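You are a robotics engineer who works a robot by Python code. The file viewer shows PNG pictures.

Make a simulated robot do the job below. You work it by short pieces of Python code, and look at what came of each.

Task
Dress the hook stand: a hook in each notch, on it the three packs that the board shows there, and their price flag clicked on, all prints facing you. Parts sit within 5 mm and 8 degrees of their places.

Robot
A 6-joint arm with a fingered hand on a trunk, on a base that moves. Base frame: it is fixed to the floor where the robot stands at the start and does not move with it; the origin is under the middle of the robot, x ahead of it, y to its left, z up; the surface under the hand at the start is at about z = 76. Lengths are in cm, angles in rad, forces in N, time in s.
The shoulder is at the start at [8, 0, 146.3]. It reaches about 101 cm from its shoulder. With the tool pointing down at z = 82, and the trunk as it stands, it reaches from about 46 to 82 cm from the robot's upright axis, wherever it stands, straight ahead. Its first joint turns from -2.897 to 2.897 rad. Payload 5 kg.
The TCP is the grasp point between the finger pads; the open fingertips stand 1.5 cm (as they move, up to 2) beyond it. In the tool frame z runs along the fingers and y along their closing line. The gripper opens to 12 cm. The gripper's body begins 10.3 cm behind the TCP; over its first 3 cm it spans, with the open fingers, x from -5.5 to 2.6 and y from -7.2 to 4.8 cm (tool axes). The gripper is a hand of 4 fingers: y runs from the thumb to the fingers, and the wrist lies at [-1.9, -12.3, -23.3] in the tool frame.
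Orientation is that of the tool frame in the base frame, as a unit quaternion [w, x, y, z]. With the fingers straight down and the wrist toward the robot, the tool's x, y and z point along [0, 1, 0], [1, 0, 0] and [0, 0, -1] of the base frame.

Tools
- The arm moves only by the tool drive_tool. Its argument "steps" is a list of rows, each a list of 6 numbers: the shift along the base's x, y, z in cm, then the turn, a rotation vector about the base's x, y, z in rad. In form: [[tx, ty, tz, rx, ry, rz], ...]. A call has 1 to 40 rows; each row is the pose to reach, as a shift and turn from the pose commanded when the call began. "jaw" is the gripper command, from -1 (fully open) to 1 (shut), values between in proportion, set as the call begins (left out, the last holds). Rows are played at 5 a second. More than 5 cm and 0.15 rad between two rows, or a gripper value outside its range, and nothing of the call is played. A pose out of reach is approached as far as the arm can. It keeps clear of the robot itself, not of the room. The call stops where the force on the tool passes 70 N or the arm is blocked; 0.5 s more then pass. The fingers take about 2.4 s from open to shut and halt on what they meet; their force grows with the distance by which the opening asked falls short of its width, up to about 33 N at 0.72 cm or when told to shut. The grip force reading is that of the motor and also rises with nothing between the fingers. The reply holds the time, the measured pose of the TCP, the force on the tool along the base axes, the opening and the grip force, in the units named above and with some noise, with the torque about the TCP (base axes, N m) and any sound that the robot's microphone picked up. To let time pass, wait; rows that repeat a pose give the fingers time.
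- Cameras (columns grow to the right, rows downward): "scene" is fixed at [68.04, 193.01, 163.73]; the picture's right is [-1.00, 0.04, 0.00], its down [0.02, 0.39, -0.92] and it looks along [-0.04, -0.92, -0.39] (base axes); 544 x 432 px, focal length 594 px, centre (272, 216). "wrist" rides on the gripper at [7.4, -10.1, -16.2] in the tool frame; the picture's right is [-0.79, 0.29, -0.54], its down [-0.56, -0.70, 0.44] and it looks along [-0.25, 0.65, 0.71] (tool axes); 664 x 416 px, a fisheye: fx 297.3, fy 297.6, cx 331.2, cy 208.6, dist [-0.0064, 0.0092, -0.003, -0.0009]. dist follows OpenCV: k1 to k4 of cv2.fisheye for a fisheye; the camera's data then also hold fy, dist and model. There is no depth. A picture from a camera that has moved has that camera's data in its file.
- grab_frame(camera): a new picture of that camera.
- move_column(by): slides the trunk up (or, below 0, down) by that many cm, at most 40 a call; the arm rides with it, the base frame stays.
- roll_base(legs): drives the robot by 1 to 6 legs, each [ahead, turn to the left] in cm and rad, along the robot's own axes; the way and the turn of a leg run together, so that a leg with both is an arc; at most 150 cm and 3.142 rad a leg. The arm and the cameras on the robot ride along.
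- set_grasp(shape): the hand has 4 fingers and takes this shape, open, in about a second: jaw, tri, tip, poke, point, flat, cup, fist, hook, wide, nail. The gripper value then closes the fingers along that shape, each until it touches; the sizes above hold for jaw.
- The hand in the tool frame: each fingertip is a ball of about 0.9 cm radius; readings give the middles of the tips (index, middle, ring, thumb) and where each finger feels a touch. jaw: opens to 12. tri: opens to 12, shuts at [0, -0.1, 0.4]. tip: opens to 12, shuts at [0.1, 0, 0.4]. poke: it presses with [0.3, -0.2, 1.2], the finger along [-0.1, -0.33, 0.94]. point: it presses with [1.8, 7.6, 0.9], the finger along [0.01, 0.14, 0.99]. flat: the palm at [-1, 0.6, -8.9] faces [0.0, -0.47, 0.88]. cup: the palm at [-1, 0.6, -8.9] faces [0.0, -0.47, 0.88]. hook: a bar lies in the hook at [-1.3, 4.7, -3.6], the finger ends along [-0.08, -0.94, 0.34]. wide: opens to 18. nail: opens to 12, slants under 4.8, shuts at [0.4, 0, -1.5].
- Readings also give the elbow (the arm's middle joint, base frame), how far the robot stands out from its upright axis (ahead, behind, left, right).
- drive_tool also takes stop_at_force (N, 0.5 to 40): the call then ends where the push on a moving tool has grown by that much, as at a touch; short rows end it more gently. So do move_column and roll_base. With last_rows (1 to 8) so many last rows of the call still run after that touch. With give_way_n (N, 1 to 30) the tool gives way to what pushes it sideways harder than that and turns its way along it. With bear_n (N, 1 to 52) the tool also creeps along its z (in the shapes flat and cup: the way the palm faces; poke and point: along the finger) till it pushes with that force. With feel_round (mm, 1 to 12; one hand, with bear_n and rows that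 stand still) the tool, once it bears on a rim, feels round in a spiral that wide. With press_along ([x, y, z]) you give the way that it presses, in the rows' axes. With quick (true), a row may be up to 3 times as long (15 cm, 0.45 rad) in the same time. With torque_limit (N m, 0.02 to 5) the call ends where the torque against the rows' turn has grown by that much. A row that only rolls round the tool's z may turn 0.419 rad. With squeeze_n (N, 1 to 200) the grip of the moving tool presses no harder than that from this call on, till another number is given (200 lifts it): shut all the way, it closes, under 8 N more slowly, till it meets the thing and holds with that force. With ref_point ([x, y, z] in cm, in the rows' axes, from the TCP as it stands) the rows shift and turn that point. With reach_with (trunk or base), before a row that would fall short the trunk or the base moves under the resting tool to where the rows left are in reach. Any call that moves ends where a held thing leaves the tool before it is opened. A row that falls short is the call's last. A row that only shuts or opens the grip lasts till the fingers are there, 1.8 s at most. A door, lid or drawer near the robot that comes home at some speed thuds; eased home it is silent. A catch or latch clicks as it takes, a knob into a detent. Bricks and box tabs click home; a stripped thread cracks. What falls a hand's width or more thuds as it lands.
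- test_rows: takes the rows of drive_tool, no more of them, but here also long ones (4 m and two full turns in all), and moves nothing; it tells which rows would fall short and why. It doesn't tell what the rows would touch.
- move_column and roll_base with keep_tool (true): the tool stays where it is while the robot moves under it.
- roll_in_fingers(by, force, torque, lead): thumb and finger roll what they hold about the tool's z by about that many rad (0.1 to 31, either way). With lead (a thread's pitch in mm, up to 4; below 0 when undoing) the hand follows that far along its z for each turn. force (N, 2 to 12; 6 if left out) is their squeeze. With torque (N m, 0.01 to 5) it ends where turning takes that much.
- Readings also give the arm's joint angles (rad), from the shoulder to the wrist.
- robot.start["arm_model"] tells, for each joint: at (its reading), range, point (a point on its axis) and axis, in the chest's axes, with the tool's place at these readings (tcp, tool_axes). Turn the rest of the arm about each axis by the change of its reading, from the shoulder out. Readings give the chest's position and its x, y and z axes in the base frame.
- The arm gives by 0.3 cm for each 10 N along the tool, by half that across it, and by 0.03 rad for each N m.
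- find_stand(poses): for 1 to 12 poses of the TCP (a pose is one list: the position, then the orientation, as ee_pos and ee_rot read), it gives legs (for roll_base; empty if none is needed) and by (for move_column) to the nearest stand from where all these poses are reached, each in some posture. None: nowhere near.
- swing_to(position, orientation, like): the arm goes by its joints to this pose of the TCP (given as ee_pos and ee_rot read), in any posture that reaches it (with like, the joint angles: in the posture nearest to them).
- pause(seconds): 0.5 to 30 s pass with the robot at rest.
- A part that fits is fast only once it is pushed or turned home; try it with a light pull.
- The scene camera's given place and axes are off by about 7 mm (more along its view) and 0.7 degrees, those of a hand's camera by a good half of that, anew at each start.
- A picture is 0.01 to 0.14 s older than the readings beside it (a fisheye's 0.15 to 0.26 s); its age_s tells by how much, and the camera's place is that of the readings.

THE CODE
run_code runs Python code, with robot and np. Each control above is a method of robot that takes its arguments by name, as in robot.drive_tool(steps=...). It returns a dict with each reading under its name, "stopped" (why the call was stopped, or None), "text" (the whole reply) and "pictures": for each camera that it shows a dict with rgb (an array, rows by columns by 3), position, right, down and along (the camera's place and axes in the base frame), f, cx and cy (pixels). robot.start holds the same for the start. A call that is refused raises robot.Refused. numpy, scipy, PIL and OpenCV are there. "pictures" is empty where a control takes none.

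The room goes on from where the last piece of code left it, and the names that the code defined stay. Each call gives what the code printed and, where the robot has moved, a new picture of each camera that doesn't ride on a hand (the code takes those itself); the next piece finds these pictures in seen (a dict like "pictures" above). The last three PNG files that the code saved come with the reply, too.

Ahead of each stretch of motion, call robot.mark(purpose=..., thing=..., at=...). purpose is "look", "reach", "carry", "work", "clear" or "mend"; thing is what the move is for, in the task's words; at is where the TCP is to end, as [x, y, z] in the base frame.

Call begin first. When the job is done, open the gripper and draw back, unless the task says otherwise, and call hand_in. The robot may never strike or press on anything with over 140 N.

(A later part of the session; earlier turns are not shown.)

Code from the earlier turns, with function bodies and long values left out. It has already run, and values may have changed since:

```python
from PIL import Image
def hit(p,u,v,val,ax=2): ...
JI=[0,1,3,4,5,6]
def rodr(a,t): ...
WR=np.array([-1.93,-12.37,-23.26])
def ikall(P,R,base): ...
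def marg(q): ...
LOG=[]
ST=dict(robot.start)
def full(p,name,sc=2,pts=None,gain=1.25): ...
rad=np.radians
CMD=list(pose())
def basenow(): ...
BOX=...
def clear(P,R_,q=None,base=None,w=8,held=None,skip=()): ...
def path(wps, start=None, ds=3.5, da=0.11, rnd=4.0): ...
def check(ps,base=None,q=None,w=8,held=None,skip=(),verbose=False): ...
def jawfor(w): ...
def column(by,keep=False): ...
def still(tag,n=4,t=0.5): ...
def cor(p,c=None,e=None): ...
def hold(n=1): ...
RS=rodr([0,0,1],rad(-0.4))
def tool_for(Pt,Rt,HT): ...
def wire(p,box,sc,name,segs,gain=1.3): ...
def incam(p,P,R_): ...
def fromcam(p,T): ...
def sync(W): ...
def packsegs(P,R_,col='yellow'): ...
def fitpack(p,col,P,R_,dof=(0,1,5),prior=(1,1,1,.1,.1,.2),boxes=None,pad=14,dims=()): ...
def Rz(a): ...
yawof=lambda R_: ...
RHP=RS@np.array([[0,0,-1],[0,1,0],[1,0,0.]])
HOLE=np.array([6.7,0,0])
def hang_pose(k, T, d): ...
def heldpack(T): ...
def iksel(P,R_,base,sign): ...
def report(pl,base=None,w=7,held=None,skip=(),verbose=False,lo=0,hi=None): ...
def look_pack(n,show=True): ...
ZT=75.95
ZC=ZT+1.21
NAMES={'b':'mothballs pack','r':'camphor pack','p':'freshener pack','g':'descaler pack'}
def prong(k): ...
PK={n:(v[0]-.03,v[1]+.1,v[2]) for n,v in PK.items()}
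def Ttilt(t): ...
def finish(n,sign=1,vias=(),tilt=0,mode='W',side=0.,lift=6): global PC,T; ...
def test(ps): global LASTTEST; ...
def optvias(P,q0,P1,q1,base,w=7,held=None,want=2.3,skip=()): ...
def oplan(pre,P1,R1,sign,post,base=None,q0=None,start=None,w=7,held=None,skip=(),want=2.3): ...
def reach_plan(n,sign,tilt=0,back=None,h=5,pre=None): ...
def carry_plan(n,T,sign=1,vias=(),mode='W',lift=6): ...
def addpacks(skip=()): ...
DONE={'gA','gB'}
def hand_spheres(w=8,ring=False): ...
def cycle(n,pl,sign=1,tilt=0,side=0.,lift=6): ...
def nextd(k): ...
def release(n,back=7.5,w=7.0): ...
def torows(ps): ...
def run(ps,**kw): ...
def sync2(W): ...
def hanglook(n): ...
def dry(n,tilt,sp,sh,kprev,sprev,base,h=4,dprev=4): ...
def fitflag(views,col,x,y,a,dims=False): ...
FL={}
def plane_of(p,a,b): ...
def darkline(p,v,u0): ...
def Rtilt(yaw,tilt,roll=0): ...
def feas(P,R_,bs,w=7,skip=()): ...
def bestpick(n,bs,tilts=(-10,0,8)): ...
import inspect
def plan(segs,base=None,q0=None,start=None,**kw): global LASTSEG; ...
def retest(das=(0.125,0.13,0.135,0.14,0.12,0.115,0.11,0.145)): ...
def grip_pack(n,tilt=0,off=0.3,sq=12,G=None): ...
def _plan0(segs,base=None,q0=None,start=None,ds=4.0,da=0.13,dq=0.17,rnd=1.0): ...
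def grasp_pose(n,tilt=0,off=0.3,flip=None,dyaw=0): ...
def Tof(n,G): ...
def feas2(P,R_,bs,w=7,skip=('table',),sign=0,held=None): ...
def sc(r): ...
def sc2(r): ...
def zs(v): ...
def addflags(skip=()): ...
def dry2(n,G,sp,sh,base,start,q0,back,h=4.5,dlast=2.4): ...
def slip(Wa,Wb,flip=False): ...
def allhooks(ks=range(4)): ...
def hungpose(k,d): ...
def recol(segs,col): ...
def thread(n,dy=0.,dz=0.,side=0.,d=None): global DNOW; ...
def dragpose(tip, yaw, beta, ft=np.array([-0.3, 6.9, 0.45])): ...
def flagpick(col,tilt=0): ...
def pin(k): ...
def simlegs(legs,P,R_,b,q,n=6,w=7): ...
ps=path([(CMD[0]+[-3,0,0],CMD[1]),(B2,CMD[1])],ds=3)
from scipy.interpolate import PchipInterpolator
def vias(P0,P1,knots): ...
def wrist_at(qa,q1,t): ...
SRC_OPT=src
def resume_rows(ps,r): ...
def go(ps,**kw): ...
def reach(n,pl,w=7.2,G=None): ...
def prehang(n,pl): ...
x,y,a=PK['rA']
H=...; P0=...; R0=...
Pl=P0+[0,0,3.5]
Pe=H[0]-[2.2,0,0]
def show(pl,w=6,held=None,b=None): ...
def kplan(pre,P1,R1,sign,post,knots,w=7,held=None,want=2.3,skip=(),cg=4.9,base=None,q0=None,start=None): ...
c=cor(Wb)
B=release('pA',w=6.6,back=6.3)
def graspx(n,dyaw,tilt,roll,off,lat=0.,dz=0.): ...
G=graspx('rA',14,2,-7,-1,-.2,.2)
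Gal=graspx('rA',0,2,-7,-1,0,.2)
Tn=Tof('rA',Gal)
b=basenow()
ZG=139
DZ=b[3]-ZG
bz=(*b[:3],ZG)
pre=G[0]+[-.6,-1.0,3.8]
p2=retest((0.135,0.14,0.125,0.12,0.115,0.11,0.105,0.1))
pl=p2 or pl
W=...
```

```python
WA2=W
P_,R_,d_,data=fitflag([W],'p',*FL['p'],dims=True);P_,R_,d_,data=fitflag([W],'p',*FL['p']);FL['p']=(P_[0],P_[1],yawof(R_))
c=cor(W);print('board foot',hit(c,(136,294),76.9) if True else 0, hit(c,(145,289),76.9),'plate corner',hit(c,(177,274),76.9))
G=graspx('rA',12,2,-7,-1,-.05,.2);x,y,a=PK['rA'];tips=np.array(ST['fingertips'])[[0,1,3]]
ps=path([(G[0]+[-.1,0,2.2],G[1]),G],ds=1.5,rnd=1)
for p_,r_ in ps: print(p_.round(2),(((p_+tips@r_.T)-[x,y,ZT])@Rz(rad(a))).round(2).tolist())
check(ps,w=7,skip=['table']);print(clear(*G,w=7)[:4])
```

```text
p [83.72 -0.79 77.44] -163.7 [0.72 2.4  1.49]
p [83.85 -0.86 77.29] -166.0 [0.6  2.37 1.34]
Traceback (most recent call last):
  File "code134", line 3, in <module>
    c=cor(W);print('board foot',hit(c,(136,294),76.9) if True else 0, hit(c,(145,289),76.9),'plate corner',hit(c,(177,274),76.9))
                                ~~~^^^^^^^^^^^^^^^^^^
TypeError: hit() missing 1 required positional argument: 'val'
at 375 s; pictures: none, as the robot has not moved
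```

```python
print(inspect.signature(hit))
c=cor(W);print('board foot',hit(c,(136,294),2,76.9), hit(c,(145,289),2,76.9),'plate corner',hit(c,(177,274),2,76.9))
G=graspx('rA',12,2,-7,-1,-.05,.2);x,y,a=PK['rA'];tips=np.array(ST['fingertips'])[[0,1,3]]
ps=path([(G[0]+[-.1,0,2.2],G[1]),G],ds=1.5,rnd=1)
for p_,r_ in ps: print(p_.round(2),(((p_+tips@r_.T)-[x,y,ZT])@Rz(rad(a))).round(2).tolist())
check(ps,w=7,skip=['table']);print(clear(*G,w=7)[:4])
```

```text
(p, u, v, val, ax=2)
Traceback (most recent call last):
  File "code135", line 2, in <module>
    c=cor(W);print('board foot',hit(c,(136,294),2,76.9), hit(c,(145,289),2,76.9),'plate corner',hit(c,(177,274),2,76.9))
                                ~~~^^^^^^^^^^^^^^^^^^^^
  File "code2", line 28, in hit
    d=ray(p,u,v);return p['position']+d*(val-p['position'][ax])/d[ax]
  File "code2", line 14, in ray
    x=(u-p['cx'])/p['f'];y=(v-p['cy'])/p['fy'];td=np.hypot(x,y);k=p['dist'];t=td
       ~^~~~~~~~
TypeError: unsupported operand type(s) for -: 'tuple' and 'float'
at 375 s; pictures: none, as the robot has not moved
```

```python
c=cor(W);print('board foot',hit(c,136,294,76.9), hit(c,145,289,76.9),'plate corner',hit(c,177,274,76.9))
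G=graspx('rA',12,2,-7,-1,-.05,.2);x,y,a=PK['rA'];tips=np.array(ST['fingertips'])[[0,1,3]]
ps=path([(G[0]+[-.1,0,2.2],G[1]),G],ds=1.5,rnd=1)
for p_,r_ in ps: print(p_.round(2),(((p_+tips@r_.T)-[x,y,ZT])@Rz(rad(a))).round(2).tolist())
check(ps,w=7,skip=['table']);print(clear(*G,w=7)[:4])
```

```text
board foot [81.824 10.414 76.9  ] [82.546 10.208 76.9  ] plate corner [85.048  9.316 76.9  ]
[91.27  1.48 81.42] [[0.54, -3.58, 5.59], [-1.6, -4.12, 5.49], [-2.46, 4.77, 4.5]]
[91.68  1.9  80.13] [[0.9, -4.01, 4.29], [-1.25, -4.5, 4.19], [-1.93, 4.41, 3.21]]
[91.84  2.   78.72] [[0.99, -4.16, 2.88], [-1.16, -4.64, 2.78], [-1.79, 4.27, 1.81]]
[91.87  2.   78.  ] [[1.0, -4.2, 2.15], [-1.16, -4.68, 2.06], [-1.79, 4.23, 1.09]]
4 rows; margin (0.76, 'j', 3, 'row', 3) clear (0.9, 'wall', 'fing', 3) maxstep 0.06 q [-0.49  0.5   0.    1.01  0.3  -0.79 -0.38]
[(0.3, 'table', 'tip'), (0.9, 'wall', 'fing'), (1.3, 'fp', 'thumb'), (2.8, 'board', 'cam')]
at 375 s; pictures: none, as the robot has not moved
```

```python
G=graspx('rA',12,2,-5,-1,-.05,.0);ps=path([(G[0]+[-.05,0,2.4],G[1]),G],ds=1.5,rnd=1)
print((((G[0]+tips@G[1].T)-[x,y,ZT])@Rz(rad(a))).round(2).tolist(),clear(*G,w=7)[:4])
def shut_fit(n,sq=12,dyaw=0):
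    r=run(hold(1),jaw=1,squeeze_n=sq)
    W=still(n+' shut',4);sync(W);x,y,a=PK[n];c=cor(W)
    Pn,Rn,box=fitpack(c,n[0],[x,y,ZC],Rz(rad(a+dyaw)),prior=(2,2,1,.1,.1,.4),pad=22);Pn,Rn,box=fitpack(c,n[0],Pn,Rn)
    print('pack',Pn.round(2),round(yawof(Rn),1));wire(c,box,4,'a.png',packsegs(Pn,Rn),gain=1.6)
    return (CMD[1].T@(Pn-CMD[0]),CMD[1].T@Rn),incam(c,Pn,Rn)
r=run(ps,stop_at_force=3.5)
if not r['stopped']:
    T,PC=shut_fit('rA',dyaw=10);Wa=LOG[-1];print(T)
```

```text
[[1.0, -4.21, 1.79], [-1.16, -4.69, 1.7], [-1.79, 4.25, 1.04]] [(0.3, 'table', 'tip'), (0.7, 'wall', 'fing'), (1.3, 'fp', 'thumb'), (2.3, 'board', 'cam')]
ee_pos=[91.94, 2.04, 77.85] force=[-0.7, 0.5, 2.6] torque=[0.06, 0.09, -0.03] grip_width=7.04 gripper_force=0.2  {'touch': [None, None, None, [0.43, -5.11, 1.53]], "joints allow a turn about the tool's z of": [1.396, -0.698]}
  err [0.05 0.04 0.06] [ 0.     0.004 -0.   ]
ee_pos=[91.85, 2.09, 77.77] force=[0.3, -0.1, 1.4] torque=[0.0, 0.09, 0.04] grip_width=5.46 gripper_force=12.5  {'mean force': [-0.15, 0.3, 2.05], 'touch': [[1.29, 2.87, 0.44], [-1.01, 2.49, 0.34], None, [-0.02, -3.54, 0.74]], "joints allow a turn about the tool's z of": [1.396, -0.698]}
  err [-0.04  0.09 -0.02] [ 0.     0.004 -0.   ]
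rA shut pos [91.88, 2.1, 77.76] F [0.0, 0.5, 1.5] T [0.0, 0.13, -0.03] w 5.22
sync [ 0.1  -0.02 -0.04] [ 0.002  0.005 -0.001]
pack [91.87  2.93 77.16] 87.0
(array([ 0.93 , -0.036,  0.622]), array([[ 0.982,  0.188,  0.037],
       [ 0.184, -0.979,  0.083],
       [ 0.052, -0.074, -0.996]]))
at 380 s; pictures: scene, a.png
```

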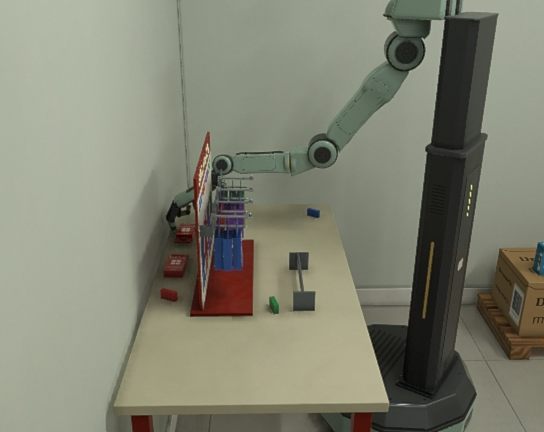

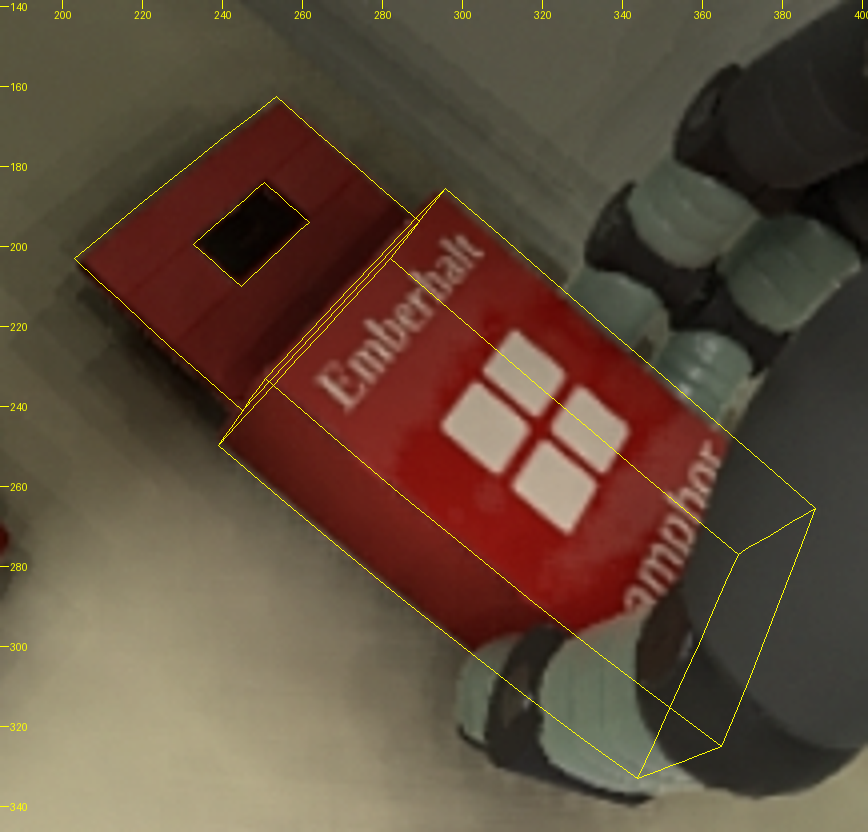

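```python
HROT=np.eye(3)
def hang_pose(k,T,d):
    Rp=HROT@RHP;return tool_for(prong(k)+RS@np.array(d,float)-Rp@HOLE,Rp,T)
n='rA';k=1;b=basenow()
for ro,pi in ((0,0),(4,4),(3,5),(5,3),(2,6)):
    HROT=rodr([1,0,0],rad(ro))@rodr([0,1,0],rad(pi));E=hang_pose(k,T,[4.75,0,-.3]);q=iksel(*E,b,1);print(ro,pi,(E[0]+E[1]@WR).round(1),clear(*E,q,b,6)[:4],q.round(2),clear(*hang_pose(k,T,[1.5,0,0]),w=6)[0])
HROT=rodr([1,0,0],rad(3))@rodr([0,1,0],rad(5));H=hang_pose(k,T,[-2.6,0,0]);P0,R0=CMD;Pl=P0+[-.8,-1.2,4];Pe=H[0]-[2.2,0,0]
pl=kplan([('L',Pl,R0)],Pe,H[1],1,[('L',*H)],[(.2,(83,-3,85)),(.45,(73,-2,88)),(.62,(67,5,90)),(.8,(63,19,91))],6,heldpack(T),cg=4.4)
show(pl,6,heldpack(T));ok=report(pl,w=6,held=heldpack(T),lo=2);test(pl[0])
```

```text
Traceback (most recent call last):
  File "code138", line 6, in <module>
    HROT=rodr([1,0,0],rad(ro))@rodr([0,1,0],rad(pi));E=hang_pose(k,T,[4.75,0,-.3]);q=iksel(*E,b,1);print(ro,pi,(E[0]+E[1]@WR).round(1),clear(*E,q,b,6)[:4],q.round(2),clear(*hang_pose(k,T,[1.5,0,0]),w=6)[0])
                                                                                                                                                           ^^^^^^^
AttributeError: 'NoneType' object has no attribute 'round'
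at 380 s; pictures: none, as the robot has not moved
```

```python
P0,R0=CMD;Pl=P0+[-.8,-1.2,4]
for z in (130,122):
  bz=(*b[:3],z)
  for ro,pi in ((0,0),(3,5),(2,6)):
    HROT=rodr([1,0,0],rad(ro))@rodr([0,1,0],rad(pi));E=hang_pose(k,T,[4.75,0,-.3]);q=iksel(*E,bz,1);print(z,ro,pi,(E[0]+E[1]@WR).round(1),clear(*E,q,bz,6)[:4],q.round(2),clear(*hang_pose(k,T,[1.5,0,0]),w=6)[0])
HROT=rodr([1,0,0],rad(3))@rodr([0,1,0],rad(5));H=hang_pose(k,T,[-2.6,0,0]);Pe=H[0]-[2.2,0,0]
for z in (130,122):
  bz=(*b[:3],z);q=iksel(Pl,R0,bz,-1);print(q.round(2))
  pl=kplan([],Pe,H[1],1,[('L',*H)],[(.2,(83,-3,85)),(.45,(73,-2,88)),(.62,(67,5,90)),(.8,(63,19,91))],6,heldpack(T),cg=4.4,base=bz,q0=q,start=(Pl,R0))
  show(pl,6,heldpack(T),bz);ok=report(pl,bz,w=6,held=heldpack(T),lo=2)
```

```text
130 0 0 [52.3 50.8 85.8] [(-0.6, 'rack', 'wrist'), (0.4, 'packs2', 'tip'), (0.9, 'packs3', 'fing'), (1.8, 'packs1', 'thumb')] [-1.59  0.51  0.    0.87  1.44  1.73  0.06] (0.3, 'rack', 'wrist')
130 3 5 [51.2 51.4 88.6] [(1.3, 'packs2', 'tip'), (1.5, 'packs1', 'thumb'), (1.5, 'packs3', 'fing'), (2.1, 'rack', 'wrist')] [-1.62  0.48  0.    1.    1.53  1.72 -0.05] (2.0, 'packs1', 'tip')
130 2 6 [51.  51.2 88.8] [(1.3, 'packs2', 'tip'), (1.4, 'packs3', 'fing'), (1.6, 'packs1', 'thumb'), (2.3, 'rack', 'wrist')] [-1.62  0.47  0.    1.02  1.53  1.72 -0.09] (2.1, 'packs1', 'tip')
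122 0 0 [52.3 50.8 85.8] [(-0.6, 'rack', 'wrist'), (0.4, 'packs2', 'tip'), (0.9, 'packs3', 'fing'), (1.8, 'packs1', 'thumb')] [-1.59  0.46  0.    1.18  1.41  1.69 -0.21] (0.3, 'rack', 'wrist')
122 3 5 [51.2 51.4 88.6] [(1.3, 'packs2', 'tip'), (1.5, 'packs1', 'thumb'), (1.5, 'packs3', 'fing'), (2.1, 'rack', 'wrist')] [-1.62  0.46  0.    1.27  1.5   1.71 -0.3 ] (2.0, 'packs1', 'tip')
122 2 6 [51.  51.2 88.8] [(1.3, 'packs2', 'tip'), (1.4, 'packs3', 'fing'), (1.6, 'packs1', 'thumb'), (2.3, 'rack', 'wrist')] [-1.62  0.45  0.    1.29  1.5   1.71 -0.33] (2.1, 'packs1', 'tip')
[-0.47  0.52  0.    1.37  0.23 -1.2  -0.28]
0 [90.8  0.4 82. ] [-0.46  0.48  1.43  0.25 -1.16 -0.28] 29.9 (2.4, 'fp', 'tip')
1 [89.9 -0.3 82.7] [-0.43  0.39  1.53  0.3  -1.07 -0.28] 27.4 (2.2, 'fp', 'tip')
2 [88.9 -1.  83.6] [-0.41  0.32  1.61  0.34 -0.98 -0.28] 25.0 (2.4, 'fp', 'tip')
3 [87.8 -1.7 84.5] [-0.38  0.24  1.68  0.4  -0.87 -0.29] 22.5 (2.9, 'fp', 'tip')
4 [86.7 -2.2 85.5] [-0.37  0.17  1.73  0.45 -0.75 -0.29] 20.1 (3.6, 'fp', 'tip')
5 [85.7 -2.4 86.5] [-0.36  0.11  1.77  0.51 -0.63 -0.29] 17.8 (3.4, 'board', 'held')
6 [84.6 -2.4 87.5] [-0.36  0.05  1.79  0.57 -0.5  -0.3 ] 15.6 (3.0, 'board', 'held')
7 [83.5 -2.3 88.4] [-0.37 -0.    1.81  0.64 -0.37 -0.3 ] 13.6 (2.7, 'board', 'held')
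8 [82.4 -2.1 89.4] [-0.39 -0.05  1.82  0.68 -0.23 -0.28] 11.7 (2.6, 'board', 'held')
9 [81.1 -1.9 90.2] [-0.43 -0.09  1.82  0.7  -0.09 -0.24] 10.1 (2.6, 'board', 'held')
10 [79.3 -1.4 91.3] [-0.48 -0.14  1.82  0.72  0.09 -0.17] 8.3 (2.9, 'board', 'held')
11 [77.3 -0.6 92.3] [-0.54 -0.19  1.83  0.74  0.25 -0.12] 6.8 (3.7, 'rail', 'held')
12 [74.9  1.1 93.1] [-0.62 -0.23  1.83  0.8   0.42 -0.11] 5.5 (3.0, 'rail', 'held')
13 [72.4  3.5 93.8] [-0.74 -0.27  1.85  0.88  0.58 -0.11] 4.6 (3.1, 'tabs4', 'held')
14 [69.8  6.2 94.1] [-0.88 -0.31  1.86  0.96  0.74 -0.11] 4.4 (2.1, 'tabs4', 'held')
15 [67.4  9.2 94.3] [-1.03 -0.33  1.86  1.03  0.89 -0.12] 5.0 (1.0, 'arm4', 'held')
16 [65.5 12.5 94.2] [-1.18 -0.34  1.86  1.1   1.02 -0.12] 6.3 (2.3, 'arm4', 'held')
17 [64.1 15.9 94. ] [-1.33 -0.31  1.84  1.16  1.16 -0.13] 7.9 (3.1, 'arm4', 'held')
18 [63.2 19.6 93.7] [-1.47 -0.26  1.8   1.23  1.29 -0.13] 9.3 (4.0, 'arm4', 'held')
19 [62.9 23.3 93.3] [-1.58 -0.17  1.73  1.29  1.42 -0.13] 10.0 (4.5, 'table', 'wrist')
20 [62.9 27.2 92.8] [-1.67 -0.05  1.64  1.36  1.55 -0.14] 9.8 (3.6, 'rack', 'palm')
21 [63.2 31.  92.3] [-1.72  0.08  1.53  1.42  1.67 -0.14] 8.9 (3.5, 'rack', 'palm')
22 [63.7 34.6 91.8] [-1.76  0.21  1.38  1.47  1.78 -0.15] 8.3 (3.5, 'arm2', 'held')
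23 [64.7 37.3 91.6] [-1.76  0.33  1.23  1.51  1.85 -0.14] 9.4 (2.1, 'arm2', 'held')
24 [66.2 37.6 91.6] [-1.74  0.36  1.19  1.52  1.84 -0.13] 10.3 (1.0, 'arm2', 'held')
25 rows len 63 rot 2.5; margin (0.15, 'j', 5, 'row', 23) clear (1.0, 'arm4', 'held', 15) col 4.4 q [-1.74  0.36  1.19  1.52  1.84 -0.13]
[-0.47  0.59  0.    1.51  0.22 -1.4  -0.23]
0 [90.5  0.4 82. ] [-0.46  0.53  1.58  0.24 -1.36 -0.24] 31.6 (2.2, 'fp', 'tip')
1 [89.  -0.3 82.8] [-0.43  0.43  1.71  0.28 -1.26 -0.25] 28.6 (1.9, 'fp', 'tip')
2 [87.2 -1.  83.7] [-0.4   0.33  1.83  0.32 -1.16 -0.26] 25.5 (2.3, 'table', 'elbow')
3 [85.4 -1.7 84.7] [-0.37  0.23  1.92  0.38 -1.04 -0.27] 22.2 (2.0, 'table', 'elbow')
4 [83.5 -2.2 85.8] [-0.34  0.14  1.99  0.44 -0.9  -0.29] 18.8 (2.5, 'board', 'held')
5 [81.9 -2.3 87. ] [-0.33  0.05  2.03  0.5  -0.75 -0.3 ] 15.7 (2.6, 'board', 'held')
6 [80.5 -2.2 88.1] [-0.33 -0.02  2.06  0.57 -0.59 -0.32] 12.9 (2.9, 'board', 'held')
7 [79.3 -2.  89.2] [-0.35 -0.08  2.06  0.64 -0.43 -0.34] 10.5 (3.3, 'board', 'held')
8 [78.3 -1.8 90.2] [-0.38 -0.13  2.06  0.7  -0.26 -0.34] 8.7 (3.7, 'board', 'held')
9 [77.3 -1.5 91.1] [-0.42 -0.17  2.05  0.73 -0.09 -0.31] 7.4 (4.3, 'board', 'held')
10 [76.  -0.9 92.2] [-0.48 -0.2   2.03  0.74  0.09 -0.26] 6.2 (4.0, 'table', 'fore')
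11 [74.5  0.4 93.2] [-0.56 -0.23  2.02  0.77  0.26 -0.23] 5.3 (3.4, 'table', 'fore')
12 [72.6  2.4 94.2] [-0.66 -0.26  2.02  0.82  0.43 -0.24] 4.6 (3.1, 'table', 'fore')
13 [70.4  5.  94.9] [-0.79 -0.29  2.02  0.89  0.6  -0.25] 4.4 (1.8, 'tabs4', 'held')
14 [68.2  7.9 95.3] [-0.94 -0.31  2.03  0.97  0.76 -0.27] 4.8 (0.9, 'arm4', 'held')
15 [66.2 11.2 95.4] [-1.1  -0.32  2.03  1.03  0.92 -0.29] 5.9 (2.2, 'arm4', 'held')
16 [64.6 14.7 95.4] [-1.26 -0.3   2.02  1.1   1.06 -0.3 ] 7.5 (2.4, 'table', 'wrist')
17 [63.6 18.4 95. ] [-1.41 -0.24  1.98  1.16  1.21 -0.32] 9.0 (2.7, 'table', 'wrist')
18 [63.2 22.3 94.5] [-1.54 -0.16  1.93  1.22  1.35 -0.34] 9.9 (3.3, 'table', 'wrist')
19 [63.1 26.2 93.8] [-1.64 -0.05  1.85  1.29  1.49 -0.35] 9.9 (4.0, 'rack', 'palm')
20 [63.3 30.1 93. ] [-1.7   0.07  1.75  1.34  1.62 -0.37] 9.1 (3.6, 'rack', 'palm')
21 [63.7 34.  92.2] [-1.75  0.2   1.61  1.4   1.74 -0.38] 8.4 (3.6, 'arm2', 'held')
22 [64.6 37.2 91.7] [-1.76  0.33  1.47  1.44  1.83 -0.39] 9.4 (2.2, 'arm2', 'held')
23 [66.2 37.6 91.6] [-1.74  0.36  1.43  1.46  1.82 -0.38] 10.3 (1.0, 'arm2', 'held')
24 rows len 63 rot 2.6; margin (0.18, 'j', 5, 'row', 22) clear (0.9, 'arm4', 'held', 14) col 4.4 q [-1.74  0.36  1.43  1.46  1.82 -0.38]
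at 380 s; pictures: none, as the robot has not moved
```

```python
bz=(*b[:3],133);q=iksel(Pl,R0,bz,-1);cands=[]
src=SRC_OPT.replace("def optvias(P,q0,P1,q1,base,w=7,held=None,want=2.3,skip=()):","def optvias2(P,q0,P1,q1,base,V0,w=7,held=None,want=2.3,skip=(),cg=4.9):").replace("return P+(P1-P)*ts[:,None]+","return np.array(V0)+").replace("4.9-colgap","cg-colgap").replace("linspace(0,1,18)","linspace(0,1,34)");exec(src)
def vias(P0,P1,knots):
    t=[0]+[k[0] for k in knots]+[1];return list(PchipInterpolator(t,[P0]+[k[1] for k in knots]+[P1])(np.linspace(0,1,34)[1:-1]))
for kn in ([(.2,(84,-3,85)),(.45,(76,-3,88)),(.65,(68,3,89.5)),(.82,(62.5,19,91))],[(.2,(84,-3,85)),(.5,(76,-4,88)),(.7,(67,4,90)),(.85,(62,20,91))]):
    pl=kplan([],Pe,H[1],1,[('L',*H)],kn,6,heldpack(T),cg=4.2,base=bz,q0=q,start=(Pl,R0),want=2.5);report(pl,bz,w=6,held=heldpack(T),lo=0,hi=-1);cands.append(pl)
show(cands[0],6,heldpack(T),bz);show(cands[1],6,heldpack(T),bz)
```

```text
25 rows len 64 rot 2.4; margin (0.15, 'j', 5, 'row', 23) clear (2.2, 'arm2', 'held', 23) col 4.3 q [-1.74  0.38  1.07  1.55  1.84 -0.03]
26 rows len 66 rot 2.4; margin (0.15, 'j', 5, 'row', 24) clear (2.2, 'arm2', 'held', 24) col 4.7 q [-1.74  0.38  1.07  1.55  1.84 -0.03]
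0 [90.8  0.4 82.1] [-0.46  0.46  1.37  0.26 -1.08 -0.3 ] 29.4 (2.3, 'wall', 'fing')
1 [90.  -0.4 83. ] [-0.43  0.38  1.47  0.31 -0.99 -0.3 ] 26.9 (2.5, 'fp', 'tip')
2 [89.1 -1.2 84.1] [-0.4   0.3   1.55  0.36 -0.89 -0.3 ] 24.4 (2.9, 'fp', 'tip')
3 [88.1 -2.  85.1] [-0.38  0.22  1.62  0.42 -0.77 -0.29] 21.9 (3.5, 'fp', 'tip')
4 [86.9 -2.5 86.2] [-0.37  0.16  1.67  0.48 -0.65 -0.29] 19.4 (4.2, 'fp', 'tip')
5 [85.7 -2.8 87.1] [-0.36  0.09  1.7   0.55 -0.52 -0.29] 17.0 (4.0, 'board', 'held')
6 [84.3 -2.9 87.9] [-0.37  0.03  1.72  0.62 -0.38 -0.29] 14.6 (3.6, 'board', 'held')
7 [82.9 -2.9 88.6] [-0.38 -0.03  1.74  0.67 -0.24 -0.27] 12.4 (3.5, 'board', 'held')
8 [81.4 -2.9 89. ] [-0.41 -0.08  1.74  0.69 -0.09 -0.21] 10.5 (3.8, 'board', 'held')
9 [79.4 -2.9 89.4] [-0.45 -0.13  1.74  0.71  0.09 -0.13] 8.5 (4.2, 'board', 'held')
10 [77.4 -2.6 89.7] [-0.5  -0.18  1.73  0.74  0.25 -0.08] 7.0 (5.1, 'board', 'held')
11 [75.1 -1.7 89.9] [-0.57 -0.22  1.72  0.8   0.42 -0.06] 5.6 (5.3, 'table', 'wrist')
12 [72.7 -0.1 90.1] [-0.67 -0.26  1.71  0.88  0.58 -0.05] 4.6 (4.1, 'table', 'wrist')
13 [70.3  2.2 90.3] [-0.8  -0.29  1.71  0.97  0.75 -0.05] 4.3 (3.3, 'table', 'wrist')
14 [68.2  5.  90.6] [-0.94 -0.32  1.72  1.04  0.9  -0.05] 4.7 (2.9, 'table', 'wrist')
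15 [66.4  8.3 90.8] [-1.09 -0.33  1.72  1.11  1.03 -0.05] 5.6 (2.8, 'table', 'wrist')
16 [65.  11.8 91.1] [-1.23 -0.32  1.72  1.16  1.13 -0.05] 6.9 (2.9, 'table', 'wrist')
17 [64.  15.5 91.3] [-1.37 -0.29  1.7   1.22  1.24 -0.05] 8.4 (3.0, 'arm4', 'held')
18 [63.5 19.3 91.5] [-1.49 -0.23  1.67  1.28  1.35 -0.05] 9.5 (3.4, 'table', 'wrist')
19 [63.3 23.2 91.5] [-1.59 -0.14  1.61  1.33  1.46 -0.05] 10.0 (4.0, 'table', 'wrist')
20 [63.3 27.1 91.6] [-1.66 -0.03  1.52  1.39  1.58 -0.05] 9.7 (2.8, 'rack', 'palm')
21 [63.4 31.  91.5] [-1.72  0.09  1.41  1.45  1.69 -0.05] 8.8 (3.0, 'rack', 'palm')
22 [63.8 34.6 91.4] [-1.75  0.23  1.27  1.5   1.79 -0.05] 8.4 (3.4, 'arm2', 'held')
23 [64.7 37.3 91.6] [-1.76  0.35  1.12  1.54  1.86 -0.04] 9.7 (2.2, 'arm2', 'held')
24 [66.2 37.6 91.6] [-1.74  0.38  1.07  1.55  1.84 -0.03] 10.6 (1.0, 'arm2', 'held')
0 [90.8  0.4 82.2] [-0.46  0.46  1.37  0.26 -1.08 -0.3 ] 29.4 (2.4, 'wall', 'fing')
1 [89.9 -0.3 83.1] [-0.43  0.37  1.48  0.31 -0.99 -0.3 ] 26.8 (2.5, 'fp', 'tip')
2 [88.9 -1.1 84.2] [-0.41  0.29  1.56  0.36 -0.89 -0.3 ] 24.2 (3.0, 'fp', 'tip')
3 [87.8 -1.8 85.3] [-0.38  0.22  1.63  0.42 -0.77 -0.29] 21.6 (3.7, 'fp', 'tip')
4 [86.7 -2.4 86.3] [-0.37  0.15  1.68  0.48 -0.65 -0.29] 19.2 (4.1, 'board', 'held')
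5 [85.5 -2.8 87.3] [-0.36  0.08  1.71  0.55 -0.52 -0.29] 16.8 (3.9, 'board', 'held')
6 [84.3 -3.1 88. ] [-0.36  0.03  1.73  0.62 -0.38 -0.29] 14.6 (3.9, 'board', 'held')
7 [83.  -3.4 88.5] [-0.38 -0.03  1.73  0.67 -0.24 -0.27] 12.6 (4.1, 'board', 'held')
8 [81.7 -3.7 88.9] [-0.4  -0.07  1.73  0.69 -0.09 -0.21] 10.9 (4.5, 'board', 'held')
9 [80.1 -3.8 89.2] [-0.44 -0.11  1.71  0.71  0.09 -0.13] 9.3 (5.1, 'board', 'held')
10 [78.4 -3.8 89.4] [-0.48 -0.15  1.69  0.74  0.25 -0.08] 8.0 (5.7, 'board', 'held')
11 [76.4 -3.5 89.7] [-0.53 -0.18  1.68  0.8   0.41 -0.06] 6.8 (5.2, 'table', 'wrist')
12 [74.  -2.3 90. ] [-0.62 -0.22  1.68  0.88  0.57 -0.05] 5.7 (4.0, 'table', 'wrist')
13 [71.4 -0.2 90.3] [-0.73 -0.27  1.69  0.96  0.73 -0.05] 4.8 (3.3, 'table', 'wrist')
14 [68.9  2.5 90.7] [-0.87 -0.3   1.71  1.04  0.89 -0.05] 4.7 (2.9, 'table', 'wrist')
15 [66.9  5.6 90.9] [-1.02 -0.32  1.72  1.11  1.02 -0.05] 5.3 (2.8, 'table', 'wrist')
16 [65.2  8.9 91.1] [-1.17 -0.32  1.72  1.17  1.14 -0.05] 6.4 (2.9, 'table', 'wrist')
17 [63.9 12.5 91.2] [-1.31 -0.31  1.72  1.22  1.24 -0.05] 7.7 (3.0, 'table', 'wrist')
18 [63.  16.1 91.4] [-1.43 -0.28  1.7   1.27  1.33 -0.05] 9.0 (3.3, 'table', 'wrist')
19 [62.6 19.8 91.4] [-1.54 -0.21  1.66  1.31  1.43 -0.05] 9.8 (3.7, 'table', 'wrist')
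20 [62.5 23.6 91.5] [-1.63 -0.13  1.6   1.37  1.53 -0.05] 10.0 (4.3, 'table', 'wrist')
21 [62.6 27.4 91.5] [-1.69 -0.02  1.52  1.42  1.62 -0.05] 9.6 (2.9, 'rack', 'palm')
22 [63.  31.2 91.4] [-1.74  0.1   1.41  1.47  1.72 -0.05] 8.7 (3.1, 'rack', 'palm')
23 [63.6 34.7 91.4] [-1.76  0.23  1.27  1.51  1.8  -0.05] 8.4 (3.5, 'rack', 'palm')
24 [64.7 37.3 91.6] [-1.76  0.35  1.12  1.54  1.86 -0.04] 9.7 (2.2, 'arm2', 'held')
25 [66.2 37.6 91.6] [-1.74  0.38  1.07  1.55  1.84 -0.03] 10.6 (1.0, 'arm2', 'held')
at 380 s; pictures: none, as the robot has not moved
```

```python
robot.mark(purpose='carry',thing=NAMES['r'],at=H[0].tolist())
r=run(path([(Pl,R0)],ds=2));r=column(-6,keep=True)
pl=cands[1];test(pl[0])
Wb=prehang(n,pl);s_=slip(Wa,Wb)
c=cor(Wb);wire(c,(170,110,400,340),5,'a.png',packsegs(*fromcam(c,PC))+allhooks([1]),gain=1.5)
```

```text
ee_pos=[91.17, 0.73, 81.69] force=[-0.1, -0.2, 0.3] torque=[0.01, 0.02, 0.0] grip_width=5.25 gripper_force=11.9  {'touch': [[1.19, 2.9, 0.35], [-0.93, 2.51, 0.36], None, [-0.12, -3.3, 0.39]], "joints allow a turn about the tool's z of": [1.745, -0.873]}
  err [-0.02 -0.06 -0.06] [-0.002 -0.003  0.   ]
ee_pos=[91.05, 0.81, 81.86] force=[-0.8, 0.2, -0.8] torque=[0.01, 0.0, -0.02] grip_width=5.25 gripper_force=11.8  {'touch': [[1.23, 2.92, 0.44], [-1.02, 2.52, 0.45], None, [-0.07, -3.22, 0.41]]}
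  chest [14.52, 9.14, 133.3]
test: ok
ee_pos=[66.34, 37.62, 91.61] force=[-0.3, 0.5, 0.2] torque=[0.02, 0.0, 0.02] grip_width=5.18 gripper_force=11.5  {'touch': [[1.18, 2.87, 0.41], [-1.02, 2.5, 0.37], None, [-0.14, -3.08, 0.44]], "joints allow a turn about the tool's z of": [3.142, -2.618]}
  err [ 0.13  0.01 -0.  ] [-0.004 -0.001 -0.007]
[-1.735, 0.391, 0.0, 1.049, 1.548, 1.847, -0.017]
rA pre pos [66.38, 37.49, 91.65] F [-0.4, -0.5, -0.4] T [-0.03, -0.02, 0.01] w 5.18
sync2 [ 0.12 -0.06 -0.04]
hole - tip [-2.46  0.02 -0.14]
print shift -2 1 corr 0.88
at 388 s; pictures: scene, a.png
```

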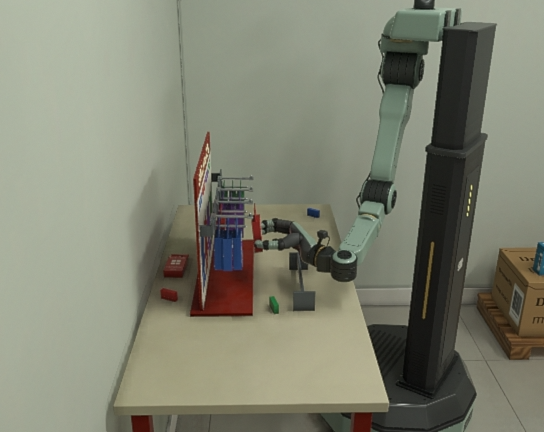

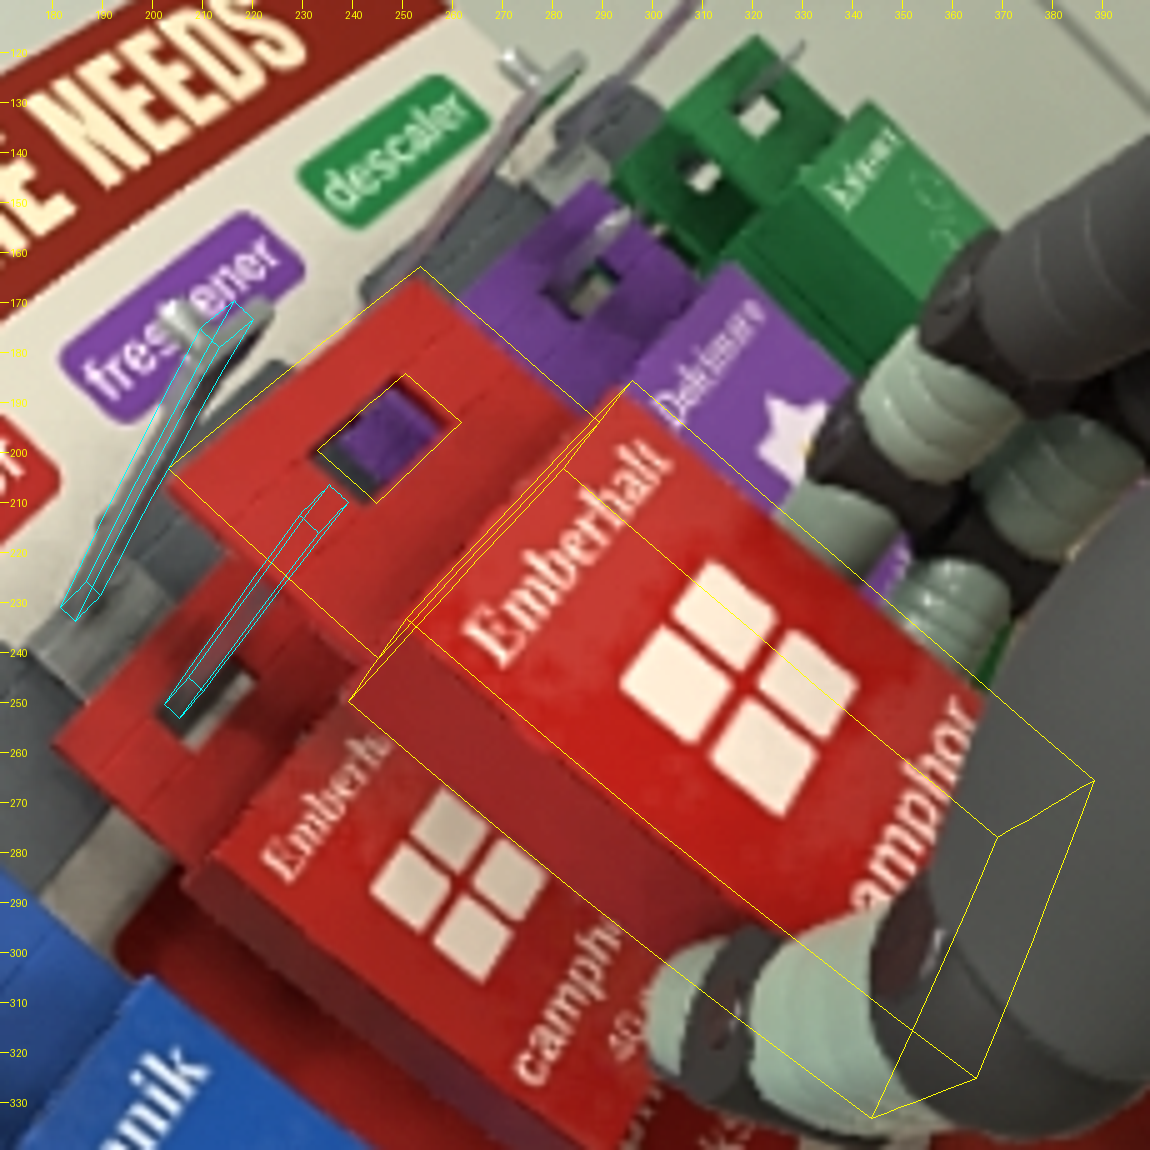

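```python
r=thread('rA',d=4.65,side=-0.1)
if not r['stopped']: DONE.add('rA')
```

```text
7 rows; margin (0.18, 'j', 5, 'row', 0) clear (1.3, 'packs2', 'tip', 5) maxstep 0.05 q [-1.62  0.5   0.    0.85  1.55  1.73  0.07]
ee_pos=[73.33, 37.45, 91.35] force=[-1.0, -1.0, -0.5] torque=[0.02, 0.02, 0.0] grip_width=5.18 gripper_force=11.5  {'touch': [[1.21, 2.85, 0.33], [-1.02, 2.47, 0.33], None, [-0.1, -3.26, 0.37]], "joints allow a turn about the tool's z of": [3.316, -2.618]}
  err [-0.13 -0.01  0.04] [ 0.003 -0.001 -0.006]
rA on pos [73.33, 37.48, 91.33] F [1.5, 0.7, -0.4] T [-0.01, 0.0, -0.01] w 5.18
[0.06, 0.15, -0.26]
hole - tip [ 4.37 -0.16 -0.27]
at 393 s; pictures: scene, a.png
```

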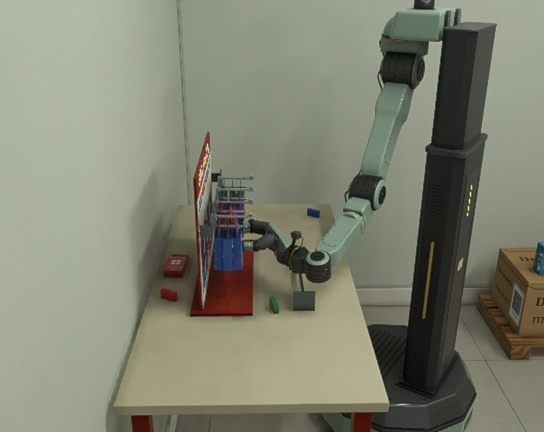

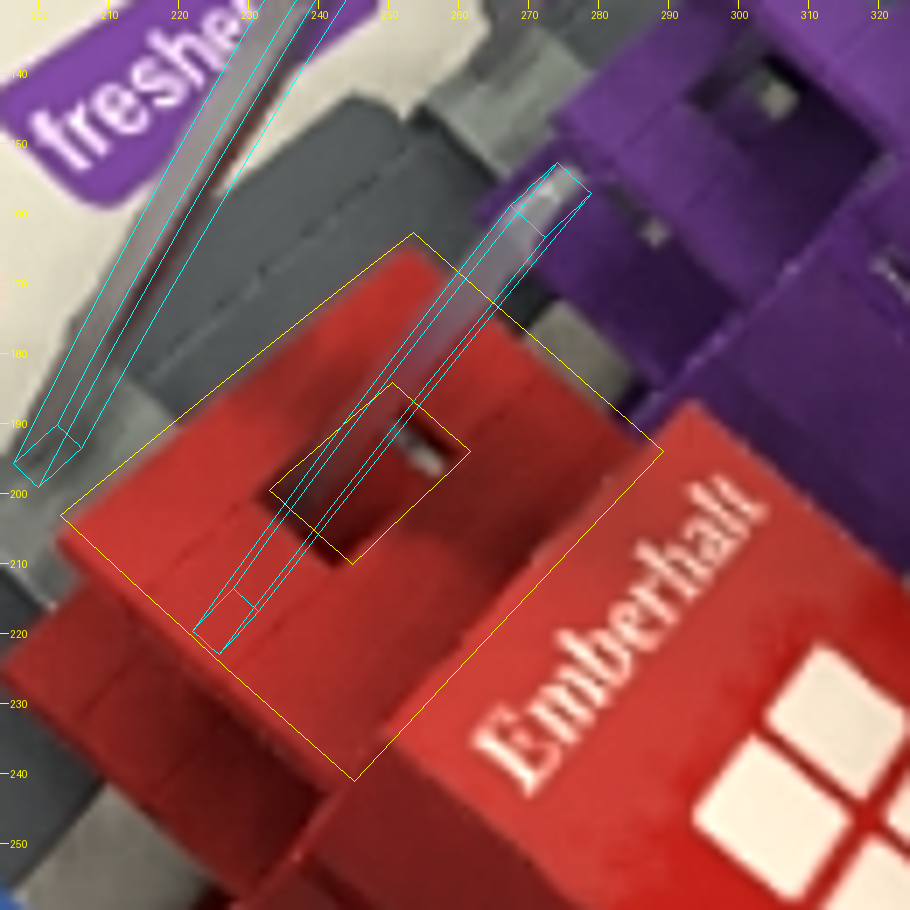

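```python
B=release('rA',w=6.9,back=7.5);HROT=np.eye(3)
PK['rC']=(92.5,28.45,-92.7);addpacks([]);addflags()
BOX['board']=([81.7,10.1,75.55],[83.1,54.1,115])
FT=np.array([0.,6.9,.48])
b=basenow();bz=(*b[:3],116)
for yaw in (80,83,86,89):
  for beta in (4,7):
    GD=dragpose([92.3,25.4,79.3],yaw,beta,FT);qs=ikall(*GD,bz);q=max(qs,key=marg);print(yaw,beta,(GD[0]+GD[1]@WR).round(1),clear(*GD,q,bz,w=12,skip=['krC'])[:4],[q[JI].round(2) for q in qs])
```

```text
ee_pos=[73.33, 37.48, 91.32] force=[-0.8, 0.6, -0.2] torque=[0.02, 0.0, -0.03] grip_width=6.86 gripper_force=0.0  {'mean force': [0.11, -0.07, 0.04], "joints allow a turn about the tool's z of": [3.316, -2.618]}
  err [-0.13  0.02  0.01] [ 0.003  0.    -0.006]
None
80 4 [ 90.6   4.5 101.6] [(0.3, 'board', 'cam'), (1.7, 'table', 'tip'), (1.9, 'rail', 'fore'), (1.9, 'wall', 'palm')] [array([-0.62,  0.97,  0.87, -2.43,  1.66,  1.88]), array([-0.62,  0.97,  0.87,  0.71, -1.66, -1.26])]
80 7 [ 90.4   3.4 100.5] [(0.9, 'table', 'tip'), (1.1, 'board', 'cam'), (2.0, 'wall', 'palm'), (2.9, 'plate', 'tip')] [array([-0.6 ,  0.96,  0.87, -2.38,  1.65,  1.86]), array([-0.6 ,  0.96,  0.87,  0.76, -1.65, -1.28])]
83 4 [ 91.7   4.4 101.6] [(0.8, 'board', 'cam'), (1.6, 'wall', 'palm'), (1.7, 'table', 'tip'), (2.0, 'rail', 'fore')] [array([-0.62,  1.02,  0.78, -2.43,  1.66,  1.81]), array([-0.62,  1.02,  0.78,  0.72, -1.66, -1.33])]
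83 7 [ 91.5   3.3 100.5] [(0.9, 'table', 'tip'), (1.6, 'board', 'cam'), (1.7, 'wall', 'palm'), (2.9, 'rail', 'fore')] [array([-0.6 ,  1.01,  0.77, -2.37,  1.64,  1.79]), array([-0.6 ,  1.01,  0.77,  0.77, -1.64, -1.35])]
86 4 [ 92.8   4.4 101.6] [(1.3, 'board', 'cam'), (1.4, 'wall', 'palm'), (1.7, 'table', 'tip'), (2.0, 'rail', 'fore')] [array([-0.62,  1.07,  0.67, -2.42,  1.65,  1.73]), array([-0.62,  1.07,  0.67,  0.72, -1.65, -1.41])]
86 7 [ 92.7   3.3 100.5] [(0.9, 'table', 'tip'), (1.4, 'wall', 'palm'), (2.1, 'board', 'cam'), (2.9, 'rail', 'fore')] [array([-0.6 ,  1.06,  0.65, -2.37,  1.63,  1.71]), array([-0.6 ,  1.06,  0.65,  0.77, -1.63, -1.44])]
89 4 [ 93.9   4.5 101.6] [(0.7, 'wall', 'wrist'), (1.1, 'board', 'fore'), (1.7, 'table', 'tip'), (1.9, 'rail', 'fore')] [array([-0.62,  1.14,  0.51, -2.42,  1.62,  1.64]), array([-0.62,  1.14,  0.51,  0.72, -1.62, -1.5 ])]
89 7 [ 93.8   3.4 100.5] [(0.7, 'wall', 'wrist'), (0.9, 'table', 'tip'), (2.0, 'board', 'fore'), (2.8, 'rail', 'fore')] [array([-0.6 ,  1.15,  0.47, -2.37,  1.6 ,  1.6 ]), array([-0.6 ,  1.15,  0.47,  0.77, -1.6 , -1.54])]
at 394 s; pictures: scene
```

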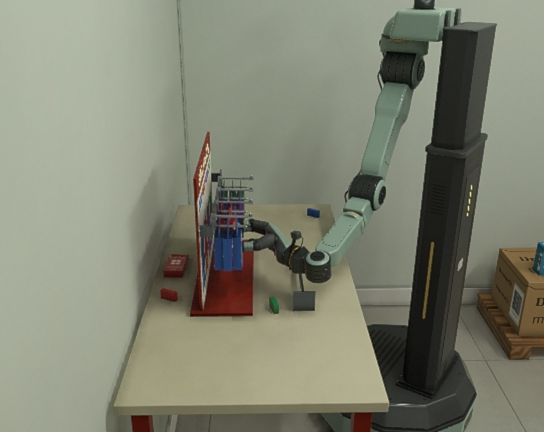

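```python
b=basenow();ZG=120;DZ=b[3]-ZG;bz=(*b[:3],ZG)
S1=dragpose([91.4,15,81.2+DZ],83,3,FT);print(S1[0],iksel(*S1,b,-1))
pl=kplan([('L',B,CMD[1])],S1[0],S1[1],-1,[],[(.12,(63,24,91.5)),(.27,(65,7,91.5)),(.42,(74,-3,92)),(.62,(84,-3.5,93)),(.82,(89,1.5,93.5))],12,cg=4.2,want=2.5)
show(pl,12);report(pl,w=12,lo=2);test(pl[0])
```

```text
[90.557  8.136 94.618] [-0.474  1.003  0.     0.755  0.708 -1.728 -1.465]
0 [71.5 37.5 91.3] [-1.65  0.47  0.92  1.55  1.76  0.04] 13.8 (-0.9, 'packs1', 'tip')
1 [67.9 37.3 91.3] [-1.7   0.4   1.03  1.55  1.8   0.  ] 11.4 (1.5, 'packs1', 'tip')
2 [65.9 36.  91.2] [-1.73  0.3   1.17  1.54  1.79 -0.03] 9.5 (3.6, 'rack', 'palm')
3 [65.3 33.3 91.1] [-1.71  0.18  1.33  1.51  1.7  -0.06] 8.7 (3.4, 'rack', 'palm')
4 [65.  29.8 91.2] [-1.67  0.05  1.49  1.48  1.59 -0.11] 9.4 (3.4, 'rack', 'palm')
5 [65.  25.8 91.3] [-1.61 -0.08  1.61  1.45  1.46 -0.15] 9.9 (3.3, 'packs4', 'tip')
6 [65.3 21.9 91.4] [-1.52 -0.17  1.7   1.42  1.34 -0.2 ] 9.8 (2.8, 'packs4', 'tip')
7 [65.9 18.  91.4] [-1.4  -0.24  1.76  1.38  1.22 -0.25] 9.0 (2.8, 'packs4', 'tip')
8 [66.7 14.1 91.4] [-1.28 -0.29  1.8   1.35  1.1  -0.29] 7.7 (4.3, 'packs4', 'tip')
9 [67.7 10.3 91.4] [-1.13 -0.32  1.83  1.31  0.97 -0.34] 6.1 (3.3, 'packs4', 'tip')
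10 [69.1  6.7 91.5] [-0.98 -0.33  1.84  1.28  0.83 -0.39] 4.8 (2.6, 'packs4', 'tip')
11 [71.1  3.4 91.5] [-0.84 -0.3   1.84  1.24  0.68 -0.44] 4.3 (4.9, 'packs4', 'tip')
12 [73.7  0.6 91.7] [-0.71 -0.26  1.82  1.2   0.54 -0.5 ] 5.0 (8.0, 'table', 'wrist')
13 [76.5 -1.3 91.9] [-0.61 -0.2   1.79  1.16  0.39 -0.56] 6.4 (8.8, 'table', 'wrist')
14 [79.  -2.1 92. ] [-0.53 -0.15  1.78  1.13  0.23 -0.63] 8.1 (9.0, 'board', 'tip')
15 [81.1 -2.4 92.2] [-0.48 -0.1   1.77  1.12  0.08 -0.71] 9.9 (8.1, 'fp', 'tip')
16 [83.2 -2.6 92.5] [-0.42 -0.04  1.75  1.11 -0.08 -0.81] 12.0 (7.6, 'fp', 'tip')
17 [84.7 -2.7 92.7] [-0.38  0.01  1.73  1.1  -0.21 -0.89] 13.9 (7.4, 'fp', 'tip')
18 [86.  -2.8 92.9] [-0.35  0.06  1.72  1.08 -0.35 -0.95] 15.9 (7.6, 'fp', 'tip')
19 [86.9 -2.6 93. ] [-0.33  0.11  1.7   1.05 -0.47 -1.  ] 17.7 (6.7, 'wall', 'tip')
20 [87.8 -2.1 93.1] [-0.31  0.15  1.69  1.01 -0.6  -1.04] 19.6 (5.7, 'wall', 'tip')
21 [88.5 -1.3 93.2] [-0.31  0.2   1.67  0.98 -0.72 -1.09] 21.4 (4.8, 'wall', 'tip')
22 [89.  -0.4 93.2] [-0.31  0.25  1.65  0.95 -0.83 -1.13] 23.3 (4.2, 'wall', 'tip')
23 [89.5  0.6 93.3] [-0.32  0.3   1.63  0.92 -0.94 -1.17] 25.1 (3.8, 'wall', 'tip')
24 [89.8  1.5 93.4] [-0.33  0.36  1.61  0.89 -1.06 -1.21] 26.9 (3.5, 'wall', 'tip')
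25 [90.1  2.5 93.5] [-0.34  0.41  1.57  0.86 -1.17 -1.26] 28.8 (3.5, 'wall', 'tip')
26 [90.3  3.4 93.7] [-0.36  0.48  1.53  0.83 -1.27 -1.3 ] 30.6 (3.6, 'board', 'fing')
27 [90.5  4.4 93.8] [-0.38  0.54  1.48  0.8  -1.38 -1.33] 32.5 (3.0, 'board', 'fing')
28 [90.6  5.4 94. ] [-0.4   0.61  1.4   0.78 -1.48 -1.37] 34.5 (2.7, 'board', 'fing')
29 [90.7  6.4 94.1] [-0.43  0.69  1.31  0.75 -1.57 -1.41] 36.5 (2.8, 'board', 'fing')
30 [90.8  7.2 94.3] [-0.45  0.78  1.18  0.73 -1.65 -1.43] 38.5 (3.3, 'board', 'palm')
31 [90.7  7.9 94.4] [-0.47  0.87  1.02  0.71 -1.7  -1.46] 40.5 (3.5, 'wall', 'ring')
32 [90.6  8.1 94.6] [-0.47  0.92  0.93  0.71 -1.73 -1.46] 41.5 (2.5, 'wall', 'palm')
33 rows len 70 rot 3.5; margin (0.21, 'j', 5, 'row', 1) clear (2.5, 'wall', 'palm', 32) col 4.3 q [-0.47  0.92  0.93  0.71 -1.73 -1.46]
test: would fall short: row 17, 18, 19 (row 17: the arm can't take that pose from this posture; short by 1.3 cm and 0.087 rad; another posture of the arm reaches the last pose; with reach_with the robot looks for a place from which the rows are in reach)
fingertips at the last pose, as now bent (base frame): [[89.8, 12.6, 94.4], [92.0, 12.3, 94.4], [93.5, 6.6, 101.2], [89.8, 3.7, 94.0]]
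at 394 s; pictures: scene
```

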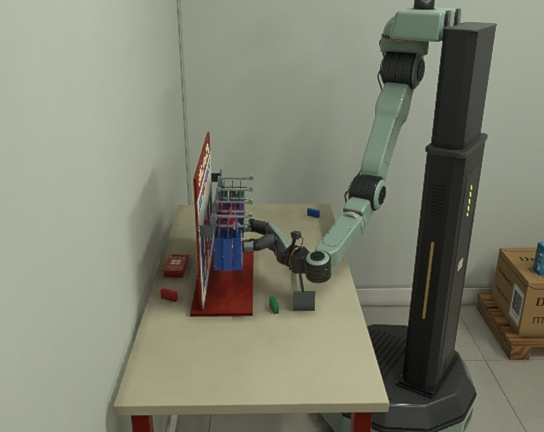

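```python
p2=retest((0.135,0.14,0.125,0.12,0.115));pl=p2 or pl
if report(pl,w=7,lo=2):
    robot.mark(purpose='reach',thing=NAMES['r'],at=GD[0].tolist());go(pl[0]);column(-DZ)
    W=look_pack('rC');Image.open('a.png').save('b.png');full(W,'a.png',gain=1.7)
```

```text
0.135 33 [ 0.084 -0.08  -0.217] would fall short: row 17, 18, 19 (row 17: the arm can't take that pose from this posture; short by 1.3 cm and 0.087 rad; another p
0.14 32 [ 0.087 -0.082 -0.229] would fall short: row 17, 18, 19, 20, 21, 22 (row 17: the arm can't take that pose from this posture; short by 1.0 cm and 0.07 rad
0.125 35 [ 0.078 -0.074 -0.203] would fall short: row 18, 19, 20 (row 18: the arm can't take that pose from this posture; short by 1.2 cm and 0.087 rad; another p
0.12 36 [ 0.075 -0.071 -0.193] would fall short: row 18, 19, 20, 21, 22 (row 18: the arm can't take that pose from this posture; short by 1.1 cm and 0.087 rad; a
0.115 37 [ 0.071 -0.068 -0.184] would fall short: row 18, 19 (row 18: the arm can't take that pose from this posture; short by 1.1 cm and 0.087 rad; another postu
33 rows len 70 rot 3.5; margin (0.21, 'j', 5, 'row', 1) clear (2.5, 'wall', 'palm', 32) col 4.3 q [-0.47  0.92  0.93  0.71 -1.73 -1.46]
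ee_pos=[90.4, 8.37, 94.52] force=[0.3, -0.1, 0.0] torque=[0.0, -0.02, -0.01] grip_width=6.86 gripper_force=0.0  {"joints allow a turn about the tool's z of": [3.316, -0.175]}
  err [-0.16  0.23 -0.1 ] [-0.002 -0.003  0.002]
ee_pos=[90.52, 8.35, 81.39] force=[0.1, 0.4, -0.1] torque=[-0.04, 0.01, 0.03] grip_width=6.86 gripper_force=0.1  
  chest [14.6, 9.23, 120.04]
rC above pos [90.53, 8.34, 81.34] F [0.7, 0.6, 0.0] T [0.0, 0.02, 0.03] w 6.86
sync [-0.24  0.16 -0.02] [-0.001 -0.005 -0.002]
rC [ 92.5   28.45 -92.7 ] -> [ 92.31  28.58 -93.65]
at 404 s; pictures: scene, b.png, a.png
```

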